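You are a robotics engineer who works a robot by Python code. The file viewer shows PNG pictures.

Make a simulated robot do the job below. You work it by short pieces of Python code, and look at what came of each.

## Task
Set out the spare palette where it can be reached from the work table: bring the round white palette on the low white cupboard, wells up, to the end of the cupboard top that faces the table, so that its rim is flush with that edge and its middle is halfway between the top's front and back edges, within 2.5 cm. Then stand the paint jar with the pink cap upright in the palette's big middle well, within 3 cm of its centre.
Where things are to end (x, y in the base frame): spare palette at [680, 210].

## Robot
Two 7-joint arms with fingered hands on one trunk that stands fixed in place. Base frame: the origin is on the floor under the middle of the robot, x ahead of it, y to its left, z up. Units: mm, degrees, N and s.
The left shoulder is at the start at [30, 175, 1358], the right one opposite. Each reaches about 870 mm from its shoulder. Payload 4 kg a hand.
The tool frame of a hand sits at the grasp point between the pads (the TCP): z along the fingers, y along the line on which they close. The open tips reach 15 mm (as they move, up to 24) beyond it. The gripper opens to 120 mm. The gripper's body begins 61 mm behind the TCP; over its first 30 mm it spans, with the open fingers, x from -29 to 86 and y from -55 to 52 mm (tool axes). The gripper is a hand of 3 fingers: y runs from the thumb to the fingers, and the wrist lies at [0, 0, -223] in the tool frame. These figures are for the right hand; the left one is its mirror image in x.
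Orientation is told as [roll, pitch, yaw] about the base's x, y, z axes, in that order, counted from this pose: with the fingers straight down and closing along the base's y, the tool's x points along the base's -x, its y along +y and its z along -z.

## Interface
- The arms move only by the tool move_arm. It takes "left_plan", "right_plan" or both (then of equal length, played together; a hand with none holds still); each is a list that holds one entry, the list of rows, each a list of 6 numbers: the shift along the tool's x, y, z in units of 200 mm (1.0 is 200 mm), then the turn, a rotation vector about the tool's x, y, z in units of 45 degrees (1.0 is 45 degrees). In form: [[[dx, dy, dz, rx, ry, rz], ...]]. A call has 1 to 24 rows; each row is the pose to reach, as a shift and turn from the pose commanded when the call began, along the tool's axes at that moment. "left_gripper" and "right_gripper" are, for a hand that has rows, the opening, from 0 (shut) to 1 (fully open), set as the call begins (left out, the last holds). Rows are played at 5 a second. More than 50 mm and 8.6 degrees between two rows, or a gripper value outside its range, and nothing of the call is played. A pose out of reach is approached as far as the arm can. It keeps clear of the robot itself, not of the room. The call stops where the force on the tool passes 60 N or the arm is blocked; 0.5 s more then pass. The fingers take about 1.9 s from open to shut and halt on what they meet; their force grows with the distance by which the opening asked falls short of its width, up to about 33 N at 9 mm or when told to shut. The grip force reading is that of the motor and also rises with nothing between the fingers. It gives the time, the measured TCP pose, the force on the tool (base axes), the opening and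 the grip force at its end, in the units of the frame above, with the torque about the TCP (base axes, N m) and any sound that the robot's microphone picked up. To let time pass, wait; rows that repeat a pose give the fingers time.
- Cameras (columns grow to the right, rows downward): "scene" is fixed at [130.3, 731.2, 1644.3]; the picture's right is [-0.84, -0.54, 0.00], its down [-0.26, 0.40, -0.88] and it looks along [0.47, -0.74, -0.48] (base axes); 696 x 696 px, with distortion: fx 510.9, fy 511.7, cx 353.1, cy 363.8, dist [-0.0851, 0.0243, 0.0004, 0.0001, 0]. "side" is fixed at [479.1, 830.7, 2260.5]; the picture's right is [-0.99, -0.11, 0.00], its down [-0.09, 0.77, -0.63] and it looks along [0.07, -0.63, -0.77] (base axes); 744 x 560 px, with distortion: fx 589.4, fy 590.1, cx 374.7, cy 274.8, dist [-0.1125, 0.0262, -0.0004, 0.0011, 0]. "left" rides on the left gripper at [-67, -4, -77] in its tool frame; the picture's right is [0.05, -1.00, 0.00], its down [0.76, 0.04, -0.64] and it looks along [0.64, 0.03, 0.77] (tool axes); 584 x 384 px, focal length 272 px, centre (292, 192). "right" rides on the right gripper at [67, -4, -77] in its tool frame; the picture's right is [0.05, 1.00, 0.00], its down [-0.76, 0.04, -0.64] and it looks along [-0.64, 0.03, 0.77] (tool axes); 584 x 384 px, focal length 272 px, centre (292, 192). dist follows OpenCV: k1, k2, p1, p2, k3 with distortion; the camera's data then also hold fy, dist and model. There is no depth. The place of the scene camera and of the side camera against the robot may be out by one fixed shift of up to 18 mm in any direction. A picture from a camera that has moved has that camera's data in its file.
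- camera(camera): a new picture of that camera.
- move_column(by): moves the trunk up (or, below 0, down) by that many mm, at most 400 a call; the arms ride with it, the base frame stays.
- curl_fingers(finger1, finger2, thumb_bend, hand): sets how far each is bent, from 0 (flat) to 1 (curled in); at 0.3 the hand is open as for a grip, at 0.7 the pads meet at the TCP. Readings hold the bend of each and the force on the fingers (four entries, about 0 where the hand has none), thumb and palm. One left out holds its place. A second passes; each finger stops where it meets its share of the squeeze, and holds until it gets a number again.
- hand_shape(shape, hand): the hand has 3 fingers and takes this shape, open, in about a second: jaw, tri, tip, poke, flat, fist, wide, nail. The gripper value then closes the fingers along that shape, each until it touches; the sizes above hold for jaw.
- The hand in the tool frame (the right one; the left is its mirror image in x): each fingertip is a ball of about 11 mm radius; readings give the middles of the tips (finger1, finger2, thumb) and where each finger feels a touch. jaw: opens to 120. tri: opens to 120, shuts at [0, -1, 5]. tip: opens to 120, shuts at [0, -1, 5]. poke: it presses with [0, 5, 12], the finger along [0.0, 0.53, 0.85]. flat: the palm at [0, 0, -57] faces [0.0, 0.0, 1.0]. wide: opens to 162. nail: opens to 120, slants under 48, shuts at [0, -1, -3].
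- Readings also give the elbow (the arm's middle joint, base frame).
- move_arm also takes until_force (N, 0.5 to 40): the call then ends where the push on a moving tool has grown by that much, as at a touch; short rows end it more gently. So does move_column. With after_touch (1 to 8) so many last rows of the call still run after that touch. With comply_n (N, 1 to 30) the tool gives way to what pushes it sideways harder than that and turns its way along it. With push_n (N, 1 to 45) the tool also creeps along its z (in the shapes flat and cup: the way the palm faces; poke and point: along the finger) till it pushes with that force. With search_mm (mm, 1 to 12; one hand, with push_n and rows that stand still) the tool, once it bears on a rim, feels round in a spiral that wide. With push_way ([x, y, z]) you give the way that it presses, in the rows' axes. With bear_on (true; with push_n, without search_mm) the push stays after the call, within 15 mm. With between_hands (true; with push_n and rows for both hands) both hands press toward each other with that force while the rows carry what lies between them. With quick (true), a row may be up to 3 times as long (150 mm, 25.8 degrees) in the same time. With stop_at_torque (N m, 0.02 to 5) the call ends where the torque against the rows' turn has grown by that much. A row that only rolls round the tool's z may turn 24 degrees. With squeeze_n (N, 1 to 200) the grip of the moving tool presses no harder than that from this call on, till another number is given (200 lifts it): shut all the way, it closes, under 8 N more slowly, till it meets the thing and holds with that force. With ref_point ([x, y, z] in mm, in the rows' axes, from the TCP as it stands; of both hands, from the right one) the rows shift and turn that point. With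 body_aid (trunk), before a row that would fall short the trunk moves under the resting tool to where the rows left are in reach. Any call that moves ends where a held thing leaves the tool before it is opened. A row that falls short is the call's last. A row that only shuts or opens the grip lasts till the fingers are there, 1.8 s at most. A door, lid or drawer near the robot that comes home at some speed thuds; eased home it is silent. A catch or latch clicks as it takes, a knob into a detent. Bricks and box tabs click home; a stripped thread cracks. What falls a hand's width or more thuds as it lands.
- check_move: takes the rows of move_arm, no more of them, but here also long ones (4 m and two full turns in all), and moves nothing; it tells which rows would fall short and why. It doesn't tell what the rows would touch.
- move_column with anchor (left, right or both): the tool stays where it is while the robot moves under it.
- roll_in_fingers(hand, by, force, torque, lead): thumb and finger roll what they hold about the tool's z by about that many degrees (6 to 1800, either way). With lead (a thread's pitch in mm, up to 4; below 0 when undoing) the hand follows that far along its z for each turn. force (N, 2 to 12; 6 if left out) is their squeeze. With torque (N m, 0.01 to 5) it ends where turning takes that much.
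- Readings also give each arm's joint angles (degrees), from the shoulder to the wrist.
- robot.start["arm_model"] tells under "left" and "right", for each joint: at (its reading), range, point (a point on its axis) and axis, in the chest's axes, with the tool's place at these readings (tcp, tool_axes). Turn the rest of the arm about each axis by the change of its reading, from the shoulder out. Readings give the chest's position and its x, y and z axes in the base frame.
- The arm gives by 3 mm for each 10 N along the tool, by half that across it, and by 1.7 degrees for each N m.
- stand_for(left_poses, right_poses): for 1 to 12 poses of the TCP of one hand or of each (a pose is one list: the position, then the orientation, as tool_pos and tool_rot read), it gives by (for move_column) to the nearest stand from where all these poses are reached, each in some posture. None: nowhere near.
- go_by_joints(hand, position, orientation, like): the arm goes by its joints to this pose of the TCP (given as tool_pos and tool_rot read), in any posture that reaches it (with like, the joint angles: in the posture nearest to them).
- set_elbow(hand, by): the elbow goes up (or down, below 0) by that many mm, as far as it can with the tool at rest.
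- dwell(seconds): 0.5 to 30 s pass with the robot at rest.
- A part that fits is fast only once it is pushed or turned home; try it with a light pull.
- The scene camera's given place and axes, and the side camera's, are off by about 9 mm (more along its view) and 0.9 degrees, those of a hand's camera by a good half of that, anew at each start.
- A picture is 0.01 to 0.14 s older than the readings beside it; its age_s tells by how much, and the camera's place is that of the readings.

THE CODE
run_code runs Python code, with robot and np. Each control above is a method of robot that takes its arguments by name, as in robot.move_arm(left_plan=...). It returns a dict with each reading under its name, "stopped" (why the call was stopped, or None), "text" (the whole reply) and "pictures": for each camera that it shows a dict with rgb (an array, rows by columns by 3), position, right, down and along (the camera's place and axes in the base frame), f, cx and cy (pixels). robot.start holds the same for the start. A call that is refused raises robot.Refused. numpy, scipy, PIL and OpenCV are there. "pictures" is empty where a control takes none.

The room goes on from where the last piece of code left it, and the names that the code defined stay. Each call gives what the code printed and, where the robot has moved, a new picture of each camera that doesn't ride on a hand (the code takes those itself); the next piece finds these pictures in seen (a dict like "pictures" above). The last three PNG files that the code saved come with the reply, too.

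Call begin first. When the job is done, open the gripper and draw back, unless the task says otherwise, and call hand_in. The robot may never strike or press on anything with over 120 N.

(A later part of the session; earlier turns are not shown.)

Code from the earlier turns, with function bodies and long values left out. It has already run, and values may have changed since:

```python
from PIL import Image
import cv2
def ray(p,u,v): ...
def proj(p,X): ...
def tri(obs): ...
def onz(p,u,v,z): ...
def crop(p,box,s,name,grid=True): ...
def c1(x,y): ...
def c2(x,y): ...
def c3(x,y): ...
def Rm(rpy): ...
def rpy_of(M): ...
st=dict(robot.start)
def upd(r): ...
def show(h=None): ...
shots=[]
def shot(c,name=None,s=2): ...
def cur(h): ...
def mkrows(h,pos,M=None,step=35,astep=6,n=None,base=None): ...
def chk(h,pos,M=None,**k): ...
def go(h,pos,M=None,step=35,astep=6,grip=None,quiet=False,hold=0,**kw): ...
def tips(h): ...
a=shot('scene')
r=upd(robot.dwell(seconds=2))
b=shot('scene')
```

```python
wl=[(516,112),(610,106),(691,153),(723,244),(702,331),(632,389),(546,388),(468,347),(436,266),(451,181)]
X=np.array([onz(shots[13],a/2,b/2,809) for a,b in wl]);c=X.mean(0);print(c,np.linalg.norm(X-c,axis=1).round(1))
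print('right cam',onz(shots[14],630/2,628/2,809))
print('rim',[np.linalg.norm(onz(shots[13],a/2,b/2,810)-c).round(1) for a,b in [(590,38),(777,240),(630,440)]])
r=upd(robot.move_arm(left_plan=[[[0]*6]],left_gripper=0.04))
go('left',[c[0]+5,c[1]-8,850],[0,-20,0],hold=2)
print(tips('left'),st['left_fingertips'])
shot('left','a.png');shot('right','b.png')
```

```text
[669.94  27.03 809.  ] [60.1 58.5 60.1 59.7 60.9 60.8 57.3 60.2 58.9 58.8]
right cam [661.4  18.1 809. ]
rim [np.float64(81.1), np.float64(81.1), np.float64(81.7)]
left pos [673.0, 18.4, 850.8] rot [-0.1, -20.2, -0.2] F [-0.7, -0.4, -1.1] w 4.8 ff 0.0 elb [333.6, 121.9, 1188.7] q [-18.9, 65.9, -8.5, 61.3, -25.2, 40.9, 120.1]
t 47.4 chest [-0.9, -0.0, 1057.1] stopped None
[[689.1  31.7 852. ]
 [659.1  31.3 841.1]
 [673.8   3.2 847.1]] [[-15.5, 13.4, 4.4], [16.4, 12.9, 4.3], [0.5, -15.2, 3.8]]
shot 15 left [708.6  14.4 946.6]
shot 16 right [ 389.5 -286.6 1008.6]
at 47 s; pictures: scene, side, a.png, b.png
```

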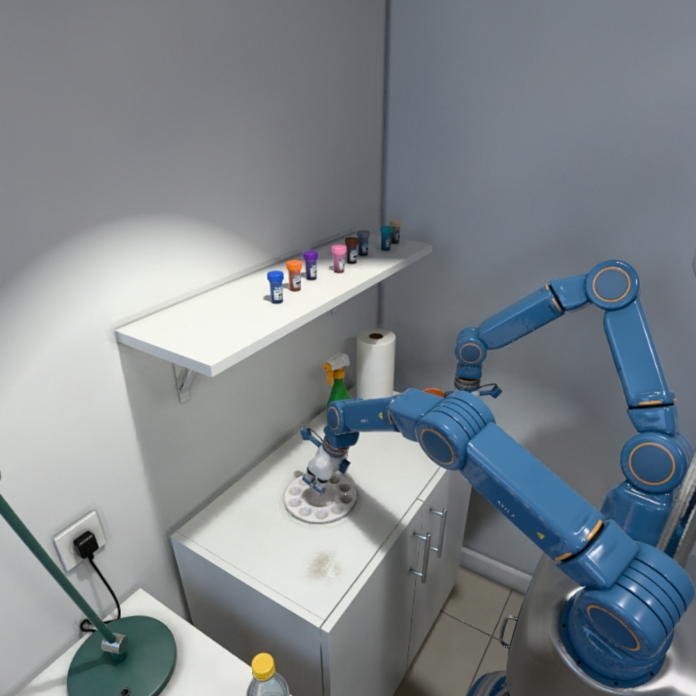

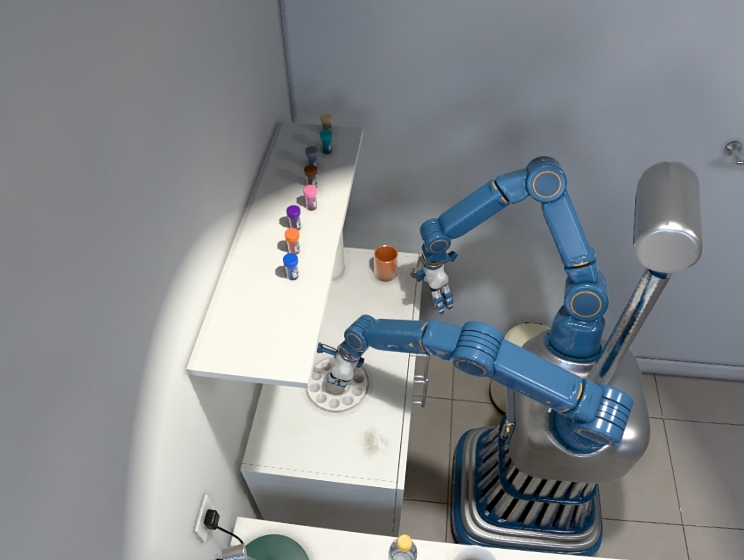

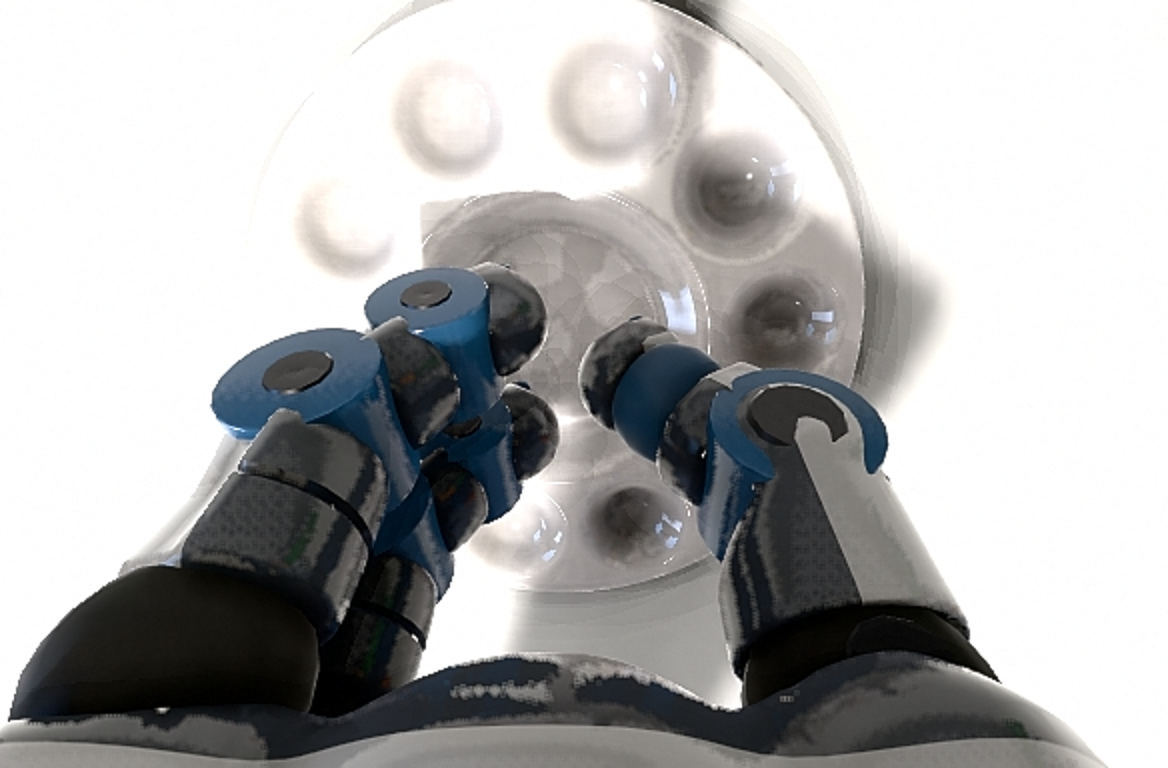

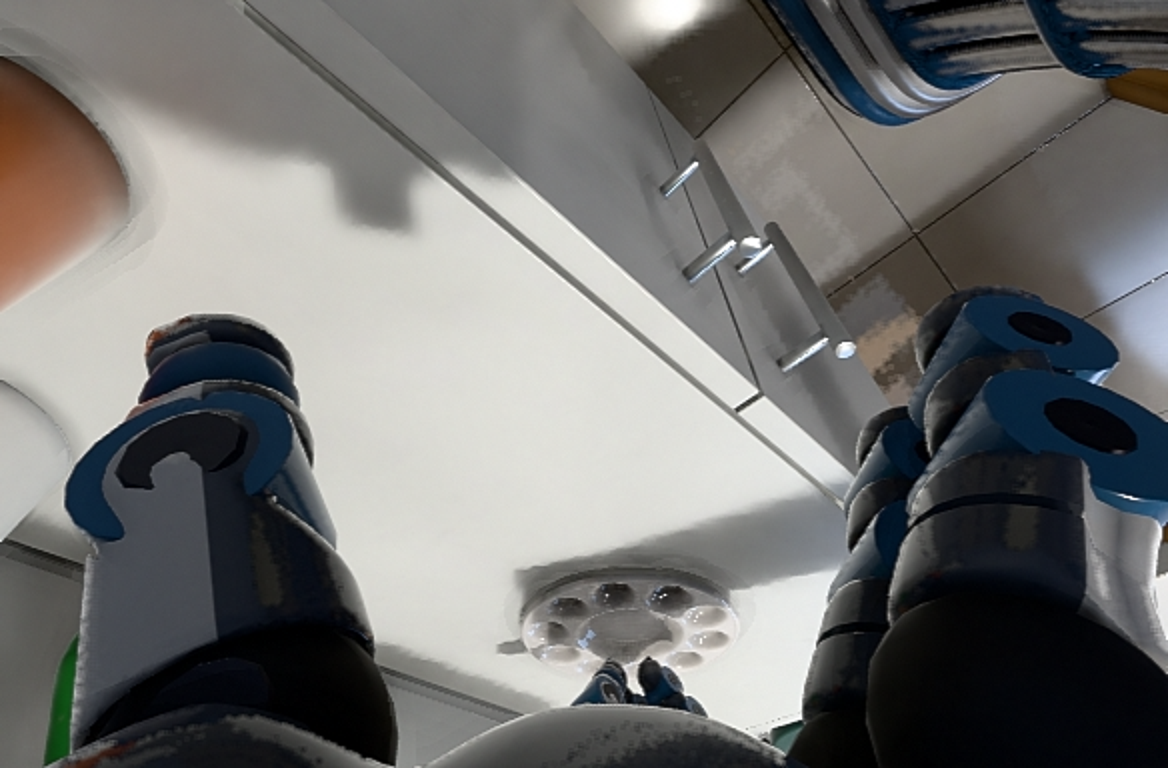

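```python
Mp=Rm([0,-20,0])
go('left',[681,20,840],Mp,hold=1)
r=go('left',[681,20,808],Mp,step=2.5,until_force=2.5)
print(tips('left'),st['left_finger forces'])
print(r['text'])
shot('left','a.png');shot('right','b.png')
```

```text
left pos [681.7, 17.6, 841.9] rot [-0.1, -20.2, -0.2] F [0.1, 0.2, 0.4] w 4.8 ff 0.0 elb [337.9, 116.7, 1175.5] q [-18.0, 68.2, -8.2, 58.0, -24.9, 41.5, 119.2]
t 48.1 chest [-1.0, 0.1, 1057.1] stopped None
left pos [684.0, 17.7, 823.3] rot [0.0, -20.1, 0.2] F [-0.4, 1.1, 2.3] w 4.8 ff 0.0 elb [339.3, 117.3, 1162.9] q [-17.5, 70.4, -8.6, 56.7, -24.7, 40.6, 119.4]
t 50.5 chest [-0.9, 0.1, 1057.1] stopped stopped in row 10 (left hand): the force on the tool changed by as much as was asked; the commanded pose now lies on the row's line, as far along as the tool got
[[700.   31.2 824.5]
 [671.   29.7 814.5]
 [684.9   2.5 819.6]] [0.0, 2.0, 0.0, 0.0, 0.1, 0.0]
time: 50.5
left_tool_pos: [684.0, 17.7, 823.3]
left_tool_rot: [0.0, -20.1, 0.2]
left_wrist_force: [-0.4, 1.1, 2.3]
left_wrist_torque: [-0.03, 0.02, -0.02]
left_grip_width: 4.8
left_finger_force: 0.0
left_shape: jaw
left_bend: [0.73, 0.74, 0.68]
left_finger forces: [0.0, 2.0, 0.0, 0.0, 0.1, 0.0]
left_fingertips: [[-15.5, 13.4, 4.4], [15.2, 12.0, 3.8], [0.5, -15.2, 3.8]]
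left_touch: [-, [21.5, 9.0, 15.6], -]
left_joint angles: [-17.5, 70.4, -8.6, 56.7, -24.7, 40.6, 119.4]
left_elbow: [339.3, 117.3, 1162.9]
right_tool_pos: [440.1, -242.4, 930.0]
right_tool_rot: [0.0, 0.3, 40.2]
right_wrist_force: [-0.3, -0.2, 0.2]
right_wrist_torque: [-0.04, 0.02, 0.04]
right_grip_width: 119.0
right_finger_force: 0.1
right_shape: jaw
right_bend: [0.3, 0.29, 0.26]
right_finger forces: [0.0, 0.0, 0.1, 0.0, 0.1, 0.1]
right_fingertips: [[15.0, 70.7, 5.3], [-15.3, 70.6, 4.5], [0.3, -72.3, 4.2]]
right_joint angles: [11.7, 22.4, 9.4, 110.3, -31.3, 51.0, -112.5]
right_elbow: [189.0, -301.8, 1323.9]
left joints allow a turn about the tool's z of: [310.0, -80.0]
trunk travel left (down, up): [-119.0, 421.0]
chest position: [-0.9, 0.1, 1057.1]
chest axes: [[1.0, 0.0, -0.0003], [0.0, 1.0, 0.0], [0.0003, 0.0, 1.0]]
stopped in row 10 (left hand): the force on the tool changed by as much as was asked; the commanded pose now lies on the row's line, as far along as the tool got
shot 17 left [718.3  15.7 919.8]
shot 18 right [ 389.5 -286.5 1008.6]
at 50 s; pictures: scene, side, a.png, b.png
```

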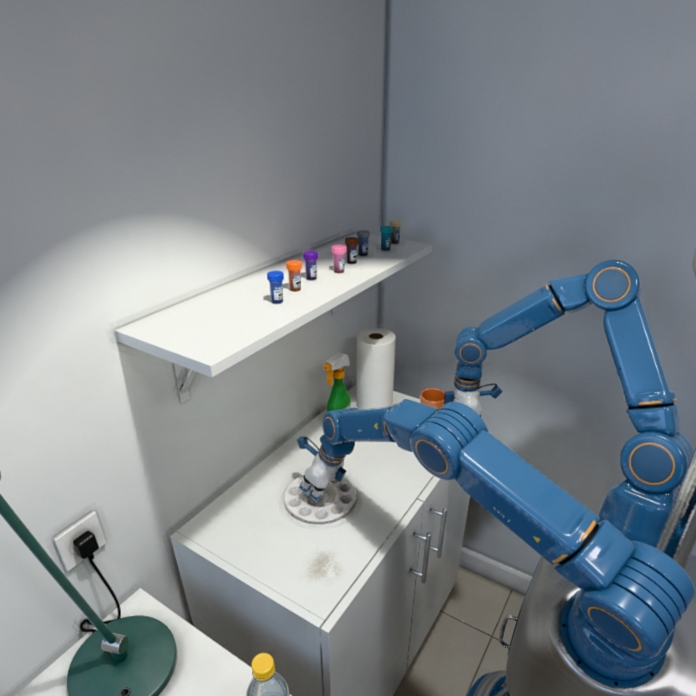

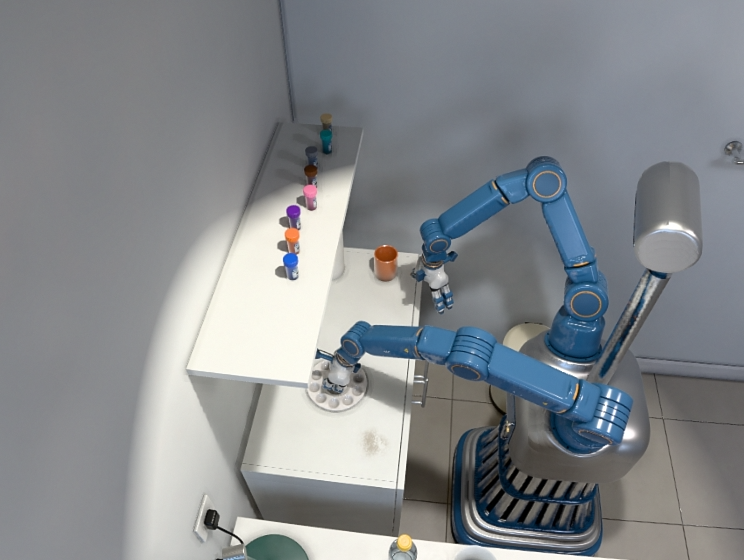

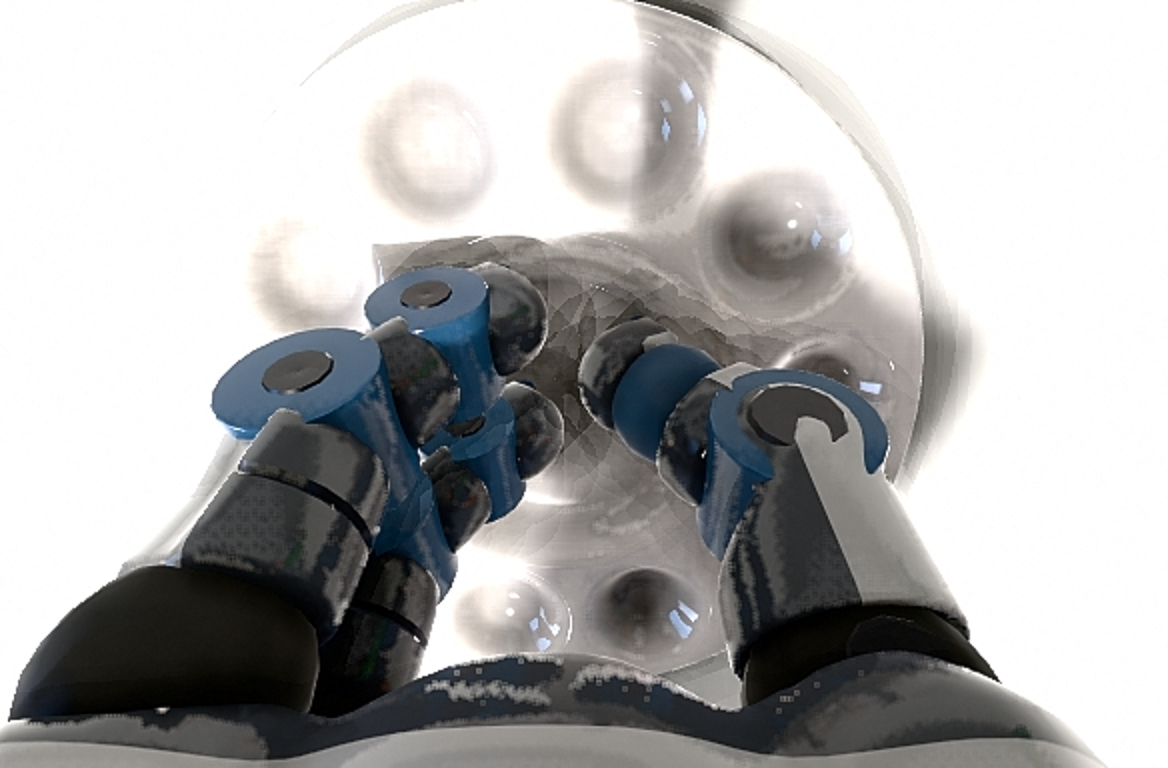

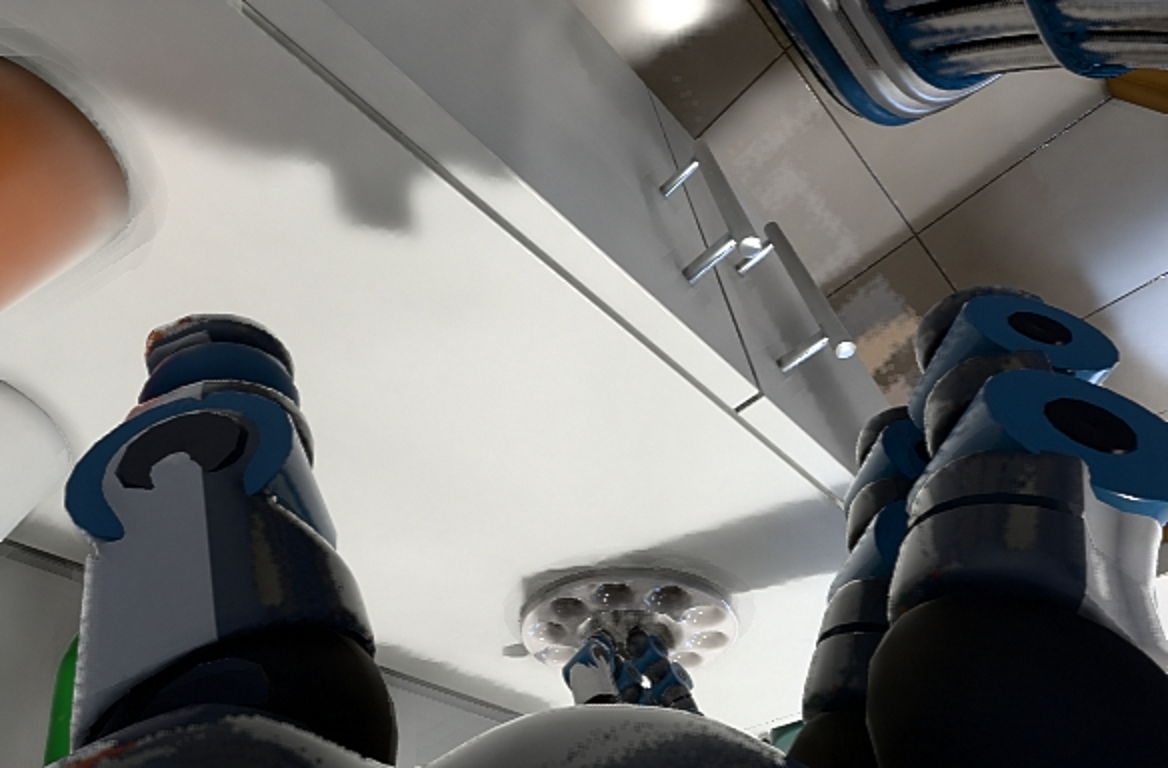

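```python
def drag(dx,dy,step=6,pn=3):
    p,M=cur('left')
    way=(M.T@np.array([0,0,-1.])).tolist()
    return go('left',p+[dx,dy,0],M,step=step,push_n=pn,push_way=way)
r=drag(4,80)
print(tips('left'),st['left_finger forces'],r.get('left_touch'))
shot('left','a.png');
```

```text
left pos [685.6, 98.3, 823.4] rot [0.0, -20.0, 0.3] F [-0.1, -0.3, 3.6] w 4.3 ff 0.1 elb [341.3, 164.0, 1175.7] q [-10.4, 65.1, -8.2, 62.3, -24.1, 37.0, 112.1]
t 53.8 chest [-1.0, -0.0, 1057.1] stopped None
[[701.6 111.8 824.6]
 [672.9 111.4 813.7]
 [686.5  83.1 819.7]] [0.0, 3.0, 0.0, 0.0, 0.0, 0.0] [None, [21.7, 10.4, 16.8], None]
shot 19 left [723.   94.6 920.1]
at 54 s; pictures: scene, side, a.png
```

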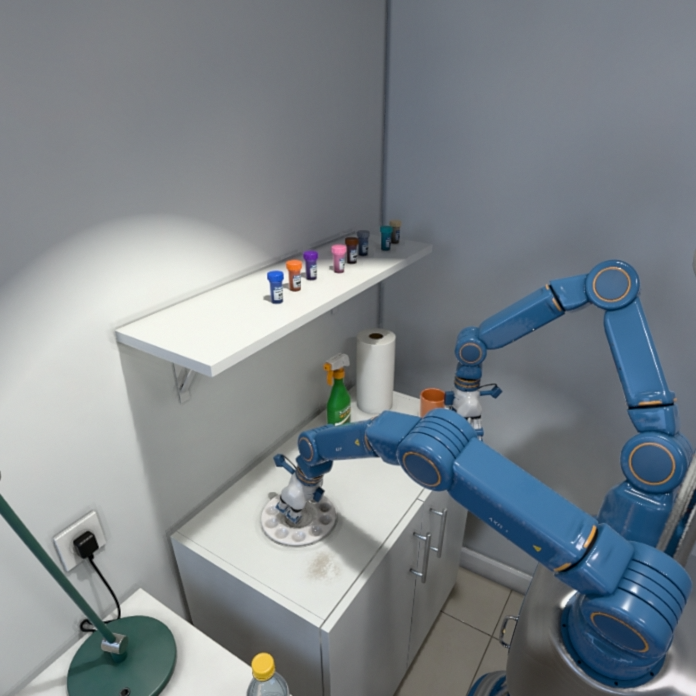

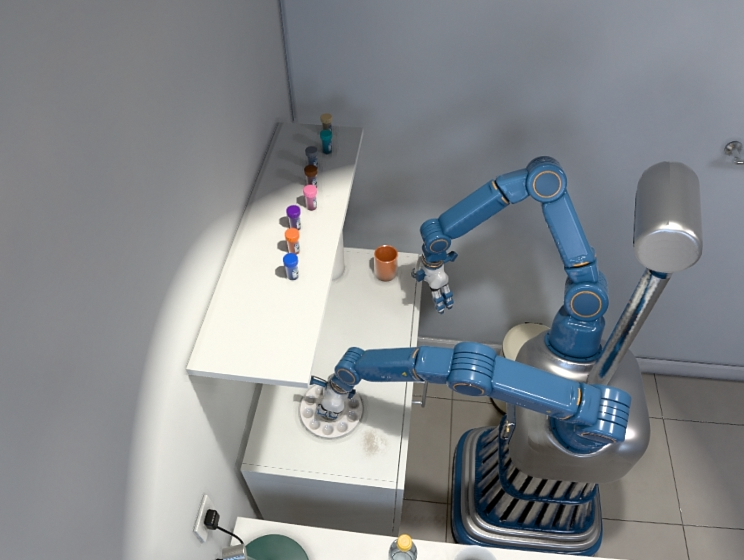

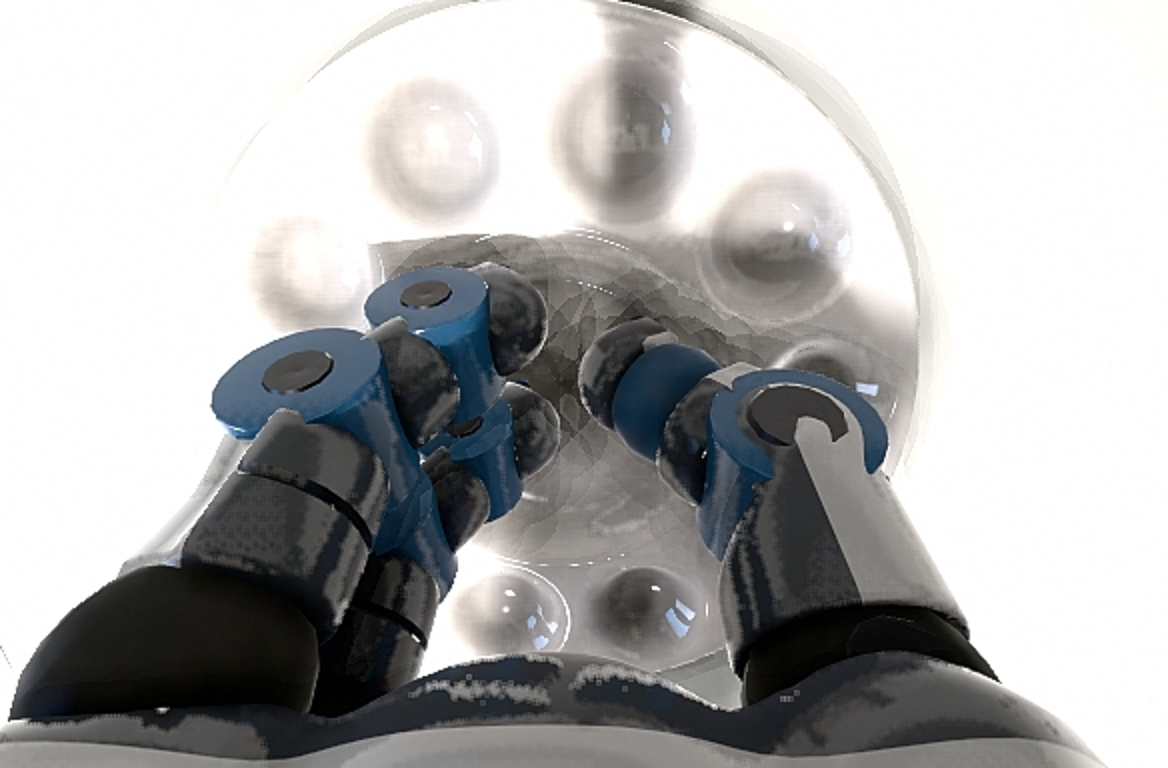

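```python
r=drag(6,95)
print(tips('left'),st['left_finger forces'],r.get('left_touch'))
shot('left','a.png');
p=shot('scene');crop(p,(160,470,360,650),5,'b.png')
p=shot('side');crop(p,(230,380,420,510),5,'c.png')
```

```text
left pos [692.1, 194.2, 823.9] rot [0.0, -20.1, 0.2] F [1.0, -0.5, 2.2] w 4.8 ff 0.0 elb [342.6, 216.9, 1175.3] q [-0.3, 62.1, -5.7, 61.5, -22.5, 37.0, 101.0]
t 57.4 chest [-0.9, 0.1, 1057.1] stopped None
[[708.1 207.7 825.1]
 [680.2 207.5 813.9]
 [693.  179.  820.2]] [0.0, 2.5, 0.0, 0.0, 0.0, 0.0] [None, [21.3, 10.8, 17.0], None]
shot 20 left [729.1 189.2 920.8]
shot 21 scene [ 130.3  731.2 1644.3]
shot 22 side [ 479.1  830.7 2260.5]
at 57 s; pictures: scene, side, a.png, b.png, c.png
```

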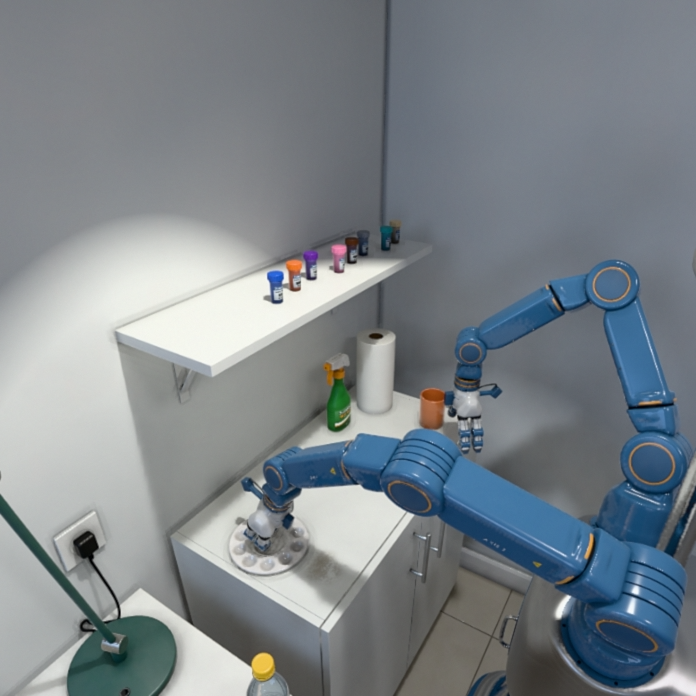

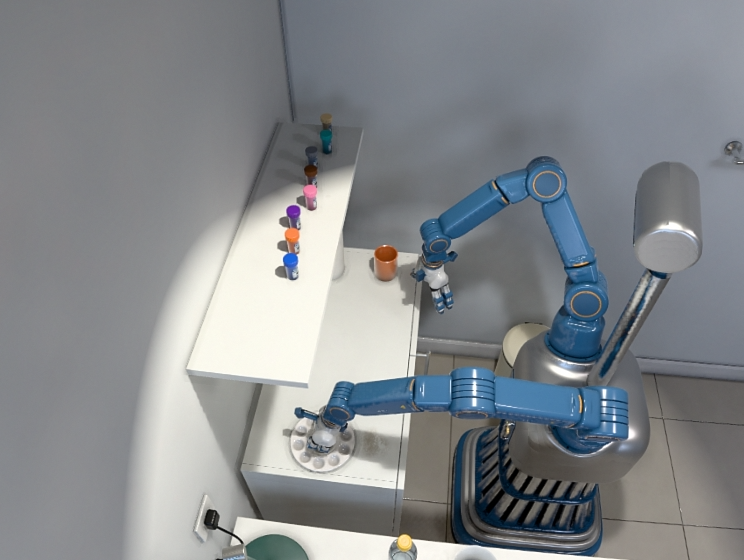

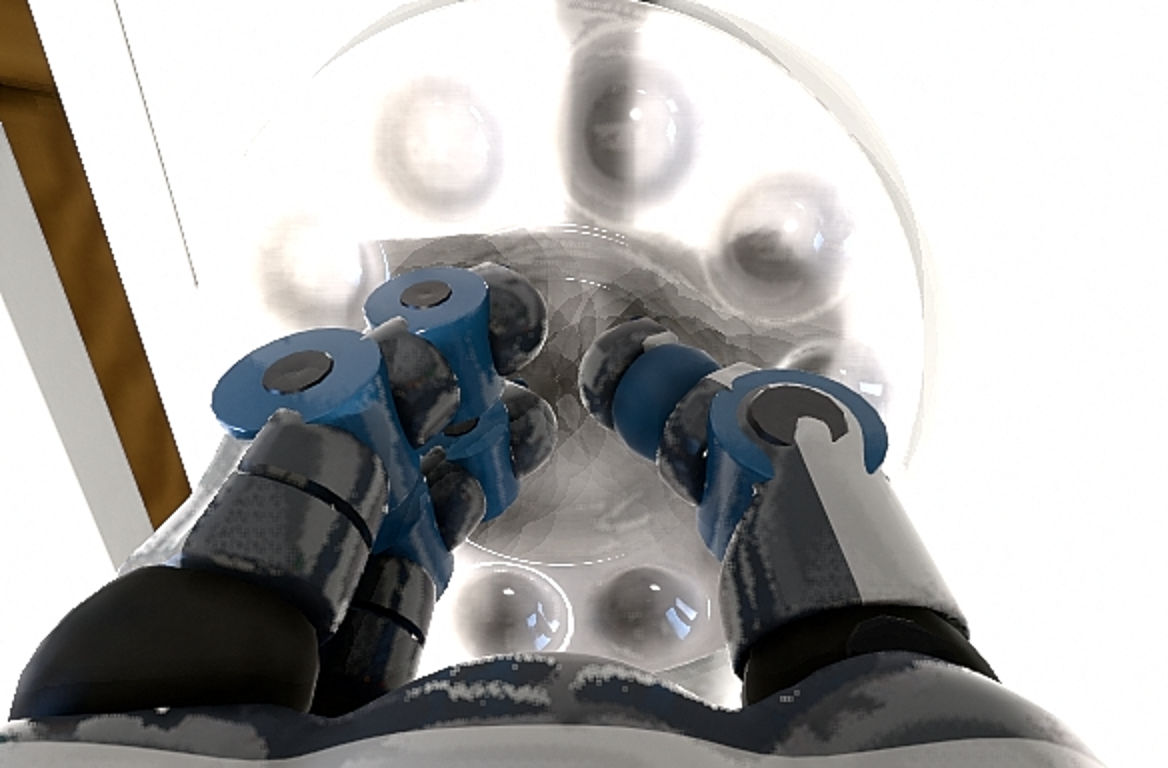

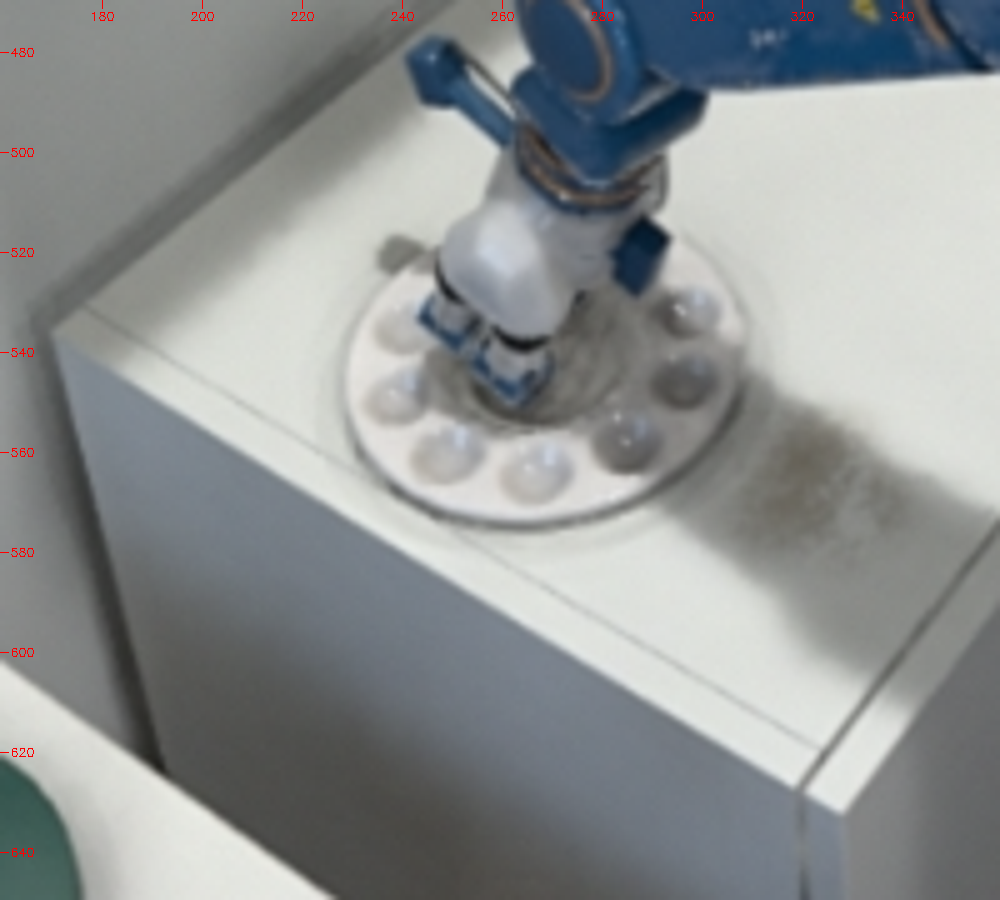

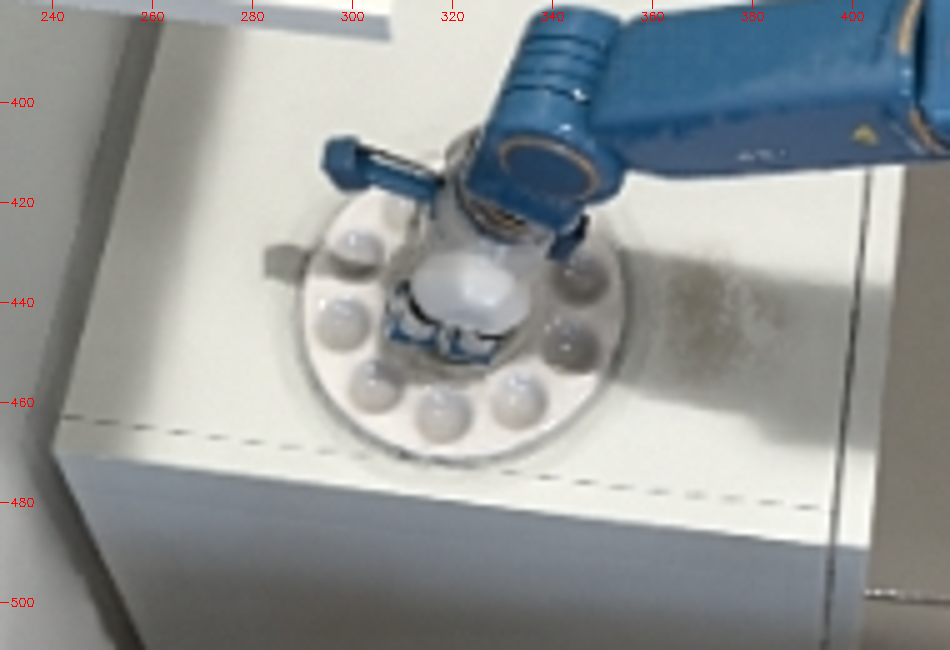

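```python
r=drag(0,14,step=3)
p,M=cur('left')
go('left',p+[0,0,30],M,step=8)
go('left',[660,300,960],[0,-35,0],grip=1.0,hold=4)
shot('left','a.png');
p=shot('scene');crop(p,(160,470,360,650),5,'b.png')
p=shot('side');crop(p,(230,380,420,510),5,'c.png')
```

```text
left pos [692.7, 208.3, 824.5] rot [0.0, -20.1, 0.2] F [-0.5, -0.9, 3.4] w 4.8 ff 0.2 elb [340.5, 227.4, 1173.1] q [1.2, 61.8, -5.3, 61.3, -22.2, 37.1, 99.3]
t 58.9 chest [-1.0, -0.1, 1057.1] stopped None
left pos [693.4, 207.9, 851.6] rot [0.2, -20.0, 0.2] F [-0.5, 0.9, 0.6] w 4.4 ff 0.1 elb [334.9, 227.4, 1185.9] q [0.3, 59.2, -5.1, 61.2, -21.6, 40.0, 98.7]
t 60.3 chest [-0.6, 0.1, 1057.1] stopped None
left pos [662.5, 298.0, 960.7] rot [0.1, -34.9, -0.2] F [-0.3, -0.5, 0.3] w 118.2 ff 0.0 elb [255.0, 288.5, 1275.9] q [7.2, 36.6, -3.7, 83.4, -21.6, 23.2, 91.1]
t 62.1 chest [-0.7, -0.0, 1057.1] stopped None
shot 23 left [ 673.3  294.4 1061.5]
shot 24 scene [ 130.3  731.2 1644.3]
shot 25 side [ 479.1  830.7 2260.5]
at 62 s; pictures: scene, side, a.png, b.png, c.png
```

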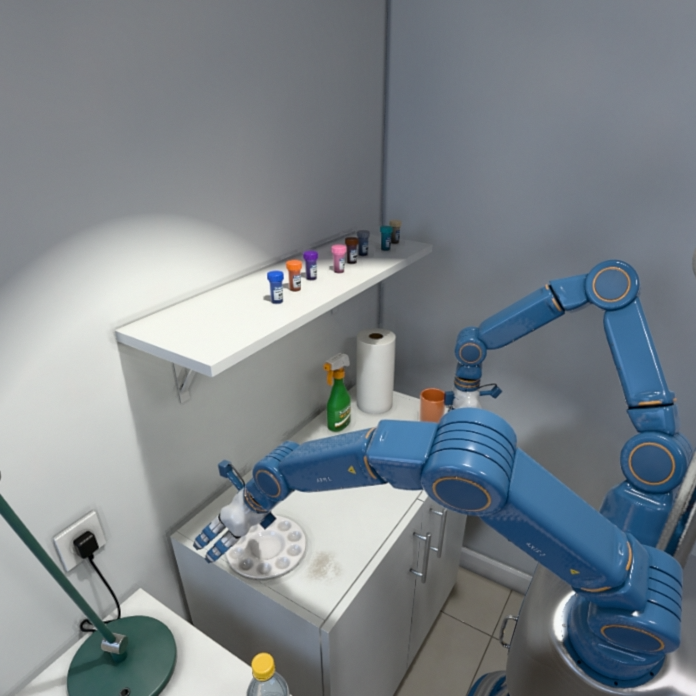

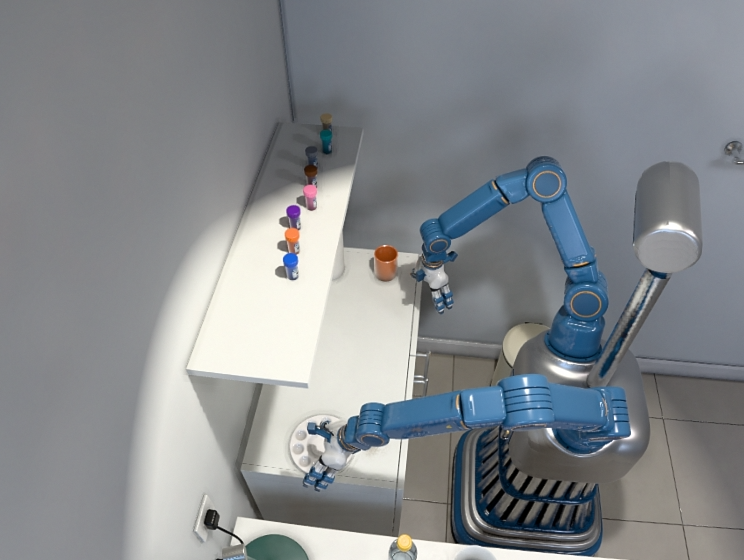

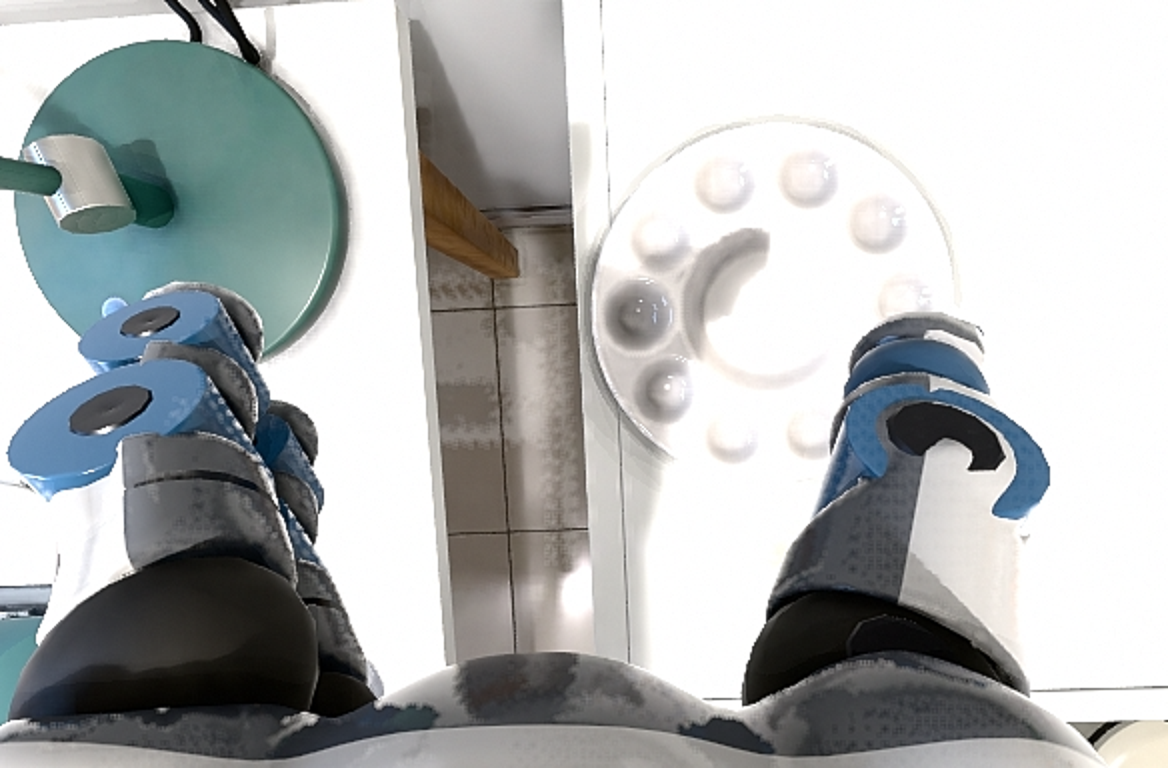

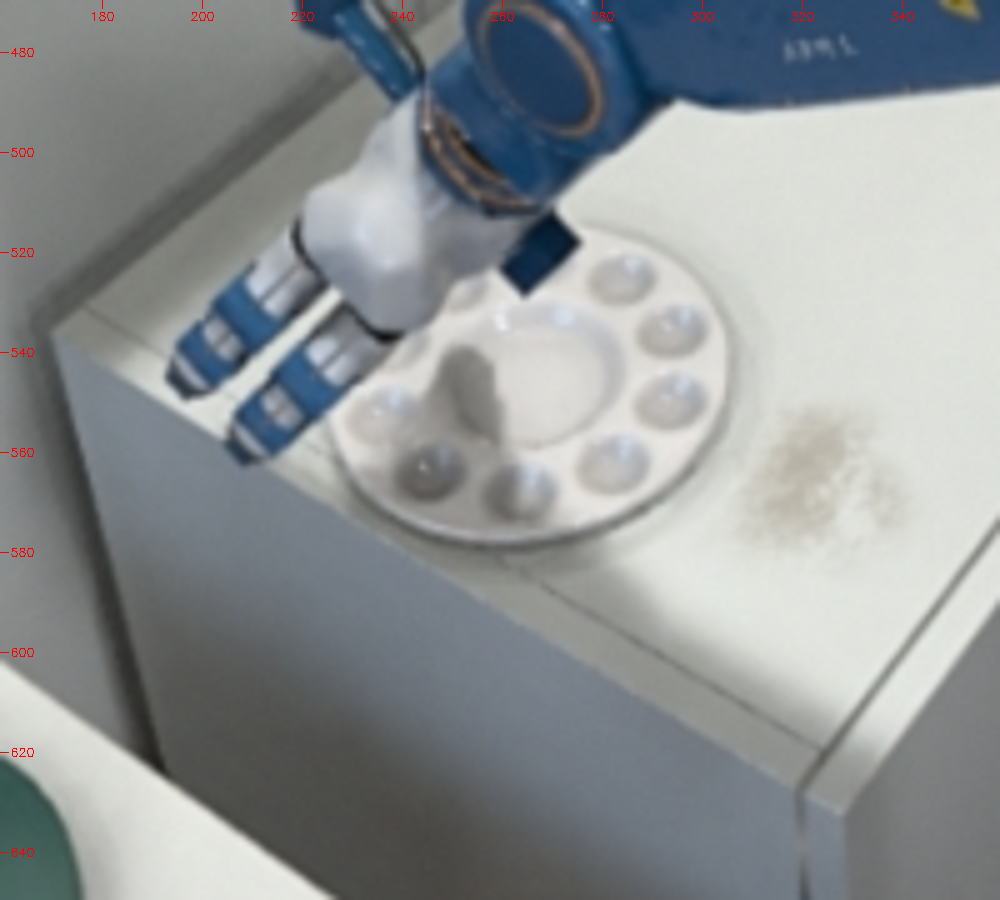

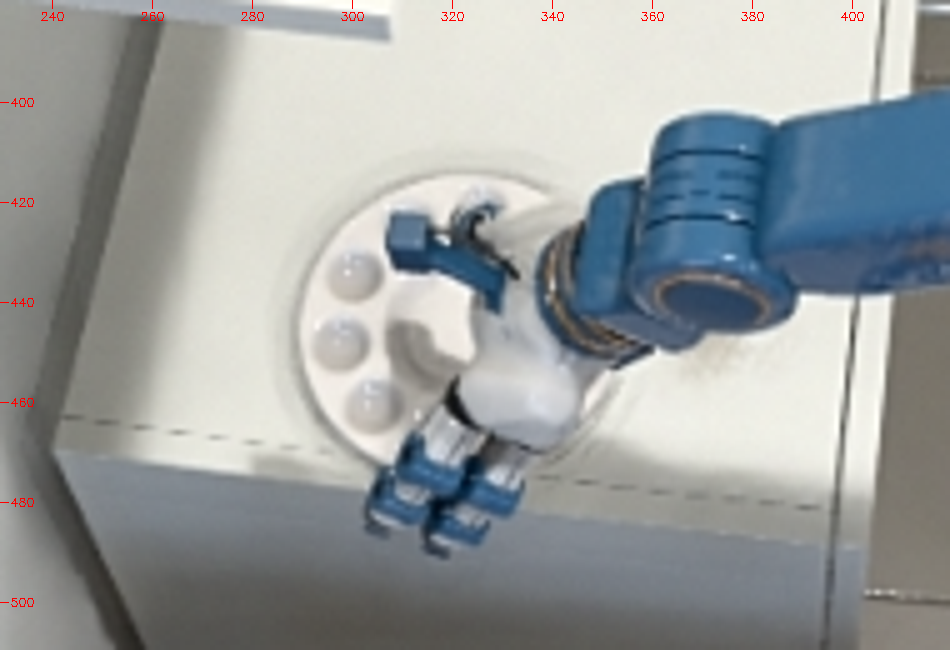

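```python
s=shots[23]
wl=[(724,184),(809,178),(878,222),(906,298),(815,432),(732,437),(666,388),(639,312),(661,238)]
X=np.array([onz(s,a/2,b/2,804) for a,b in wl])
def circ(X):
    A=np.c_[2*X[:,:2],np.ones(len(X))];b=(X[:,:2]**2).sum(1);q=np.linalg.lstsq(A,b,rcond=None)[0];return q[:2].round(1),np.sqrt(q[2]+q[0]**2+q[1]**2).round(1)
print('wells',circ(X))
rim=[(593,290),(620,207),(700,133),(785,119),(880,148),(945,225),(610,385),(665,452)]
print('rim',circ(np.array([onz(s,a/2,b/2,806) for a,b in rim])))
print('edge',[onz(s,a/2,b/2,798) for a,b in [(563,0),(578,300),(595,650)]])
print('seam',[onz(s,a/2,b/2,798) for a,b in [(601,0),(631,650)]])
print('front',[onz(s,a/2,b/2,798) for a,b in [(1100,688),(1100,721)]])
crop(s,(270,50,490,250),5,'a.png')
```

```text
wells (array([680.7, 215.4]), np.float64(61.3))
rim (array([682.5, 215.5]), np.float64(83.5))
edge [array([826.4, 305.6, 798. ]), array([690.2, 305.3, 798. ]), array([513.7, 305.1, 798. ])]
seam [array([825.2, 288.2, 798. ]), array([513.2, 286.9, 798. ])]
front [array([487.1,  55.6, 798. ]), array([469.7,  54.9, 798. ])]
at 62 s; pictures: a.png
```

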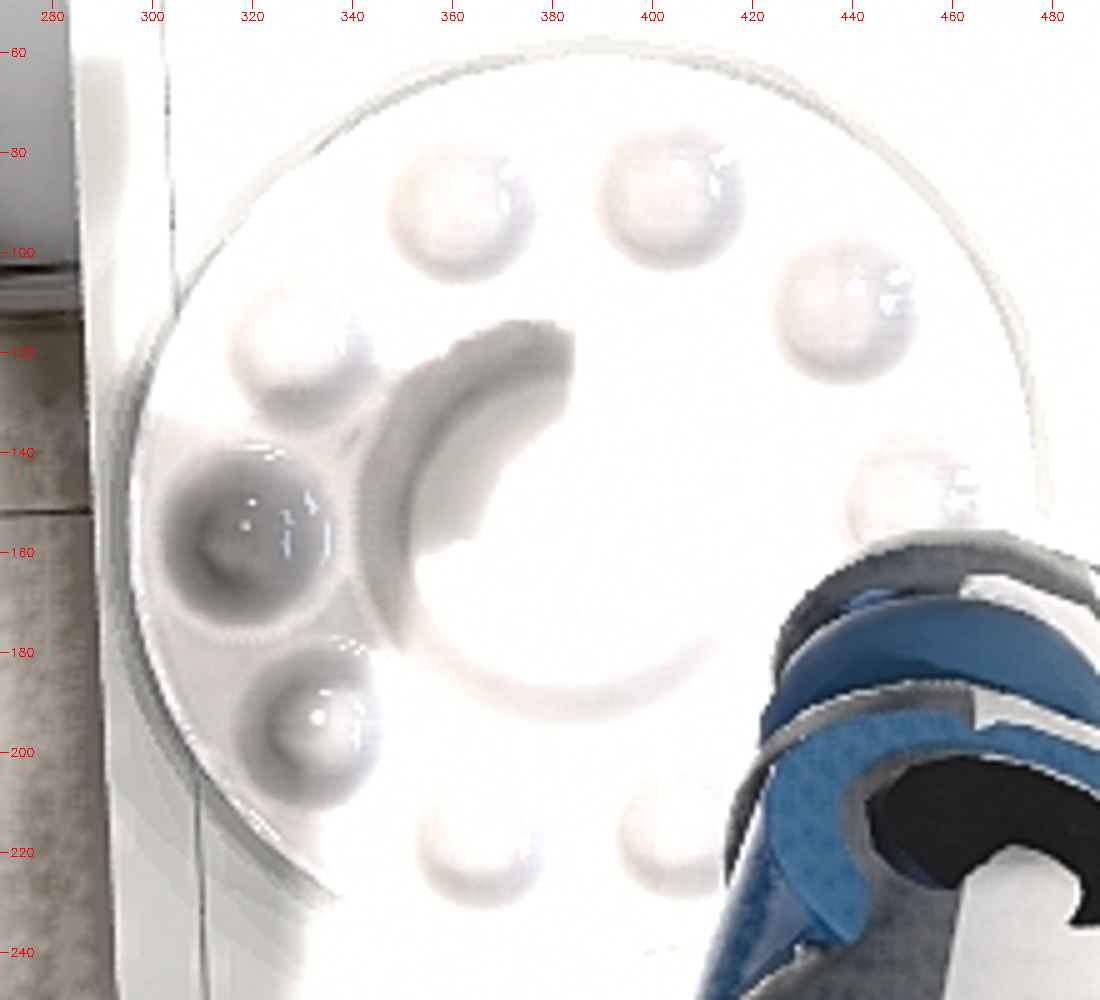

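```python
go('left',[690,206,880],Mp,grip=0.04,hold=6)
go('left',[692,206,840],Mp,step=10,hold=1)
r=go('left',[692,206,812],Mp,step=2.5,until_force=2.5)
print(st['left_finger forces'],r.get('left_touch'))
if r['stopped']:
    drag(0,4.5,step=1.5)
p,M=cur('left')
go('left',p+[0,0,30],M,step=8)
go('left',[660,300,960],[0,-35,0],grip=1.0,hold=4)
s=shot('left','a.png');
go('left',[400,300,1030],[0,-35,0])
p=shot('scene');crop(p,(160,470,360,650),5,'b.png')
p=shot('side');crop(p,(230,380,420,510),5,'c.png')
```

```text
left pos [685.3, 204.0, 880.7] rot [-0.1, -20.1, -0.1] F [-0.1, -0.1, 0.4] w 8.8 ff 7.5 elb [324.1, 227.8, 1209.5] q [-0.9, 55.1, -5.1, 64.5, -21.5, 41.1, 98.9]
t 64.6 chest [0.3, -0.2, 1057.0] stopped None
left pos [694.5, 210.7, 839.7] rot [-0.2, -20.1, 0.4] F [0.0, 0.0, 0.1] w 5.1 ff 0.1 elb [335.0, 227.3, 1177.9] q [0.8, 60.6, -5.5, 60.6, -21.0, 39.1, 98.3]
t 66.2 chest [0.2, -0.2, 1057.0] stopped None
left pos [693.8, 208.3, 825.5] rot [-0.2, -20.0, -0.1] F [-1.2, -0.5, 0.0] w 5.3 ff 0.0 elb [339.7, 227.6, 1173.0] q [1.0, 61.9, -5.7, 60.9, -21.0, 37.5, 98.1]
t 68.5 chest [0.1, -0.3, 1057.0] stopped stopped in row 9 (left hand): the force on the tool changed by as much as was asked; the commanded pose now lies on the row's line, as far along as the tool got
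[0.0, 0.7, 0.0, 0.0, 0.1, 0.1] [None, [21.3, 10.0, 17.4], None]
left pos [692.2, 213.2, 822.9] rot [-0.1, -19.9, -0.1] F [0.1, -0.7, 2.1] w 5.4 ff 0.1 elb [342.1, 227.0, 1172.9] q [1.5, 61.8, -5.6, 61.0, -21.0, 37.3, 97.6]
t 69.5 chest [0.1, -0.3, 1057.0] stopped None
left pos [692.9, 212.6, 852.1] rot [-0.1, -19.9, -0.1] F [1.5, -0.4, -0.3] w 5.3 ff 0.1 elb [333.8, 230.1, 1187.3] q [0.6, 59.0, -5.5, 61.2, -20.4, 40.0, 97.1]
t 70.9 chest [0.4, -0.2, 1057.0] stopped None
left pos [660.4, 298.5, 960.3] rot [0.3, -34.9, -0.2] F [0.8, -0.2, -0.5] w 119.1 ff 0.1 elb [256.0, 287.8, 1279.5] q [6.5, 36.5, -4.6, 83.5, -20.6, 23.1, 90.4]
t 72.8 chest [0.3, -0.2, 1057.0] stopped None
shot 26 left [ 673.   294.4 1062.8]
left pos [401.3, 300.1, 1028.9] rot [0.2, -35.0, -0.3] F [1.0, 0.6, -1.3] w 118.7 ff 0.0 elb [5.2, 301.9, 1367.0] q [-3.5, -10.3, -16.4, 134.5, -34.5, 19.4, 98.7]
t 74.9 chest [0.2, -0.2, 1057.0] stopped None
shot 27 scene [ 130.3  731.2 1644.3]
shot 28 side [ 479.1  830.7 2260.5]
at 75 s; pictures: scene, side, a.png, b.png, c.png
```

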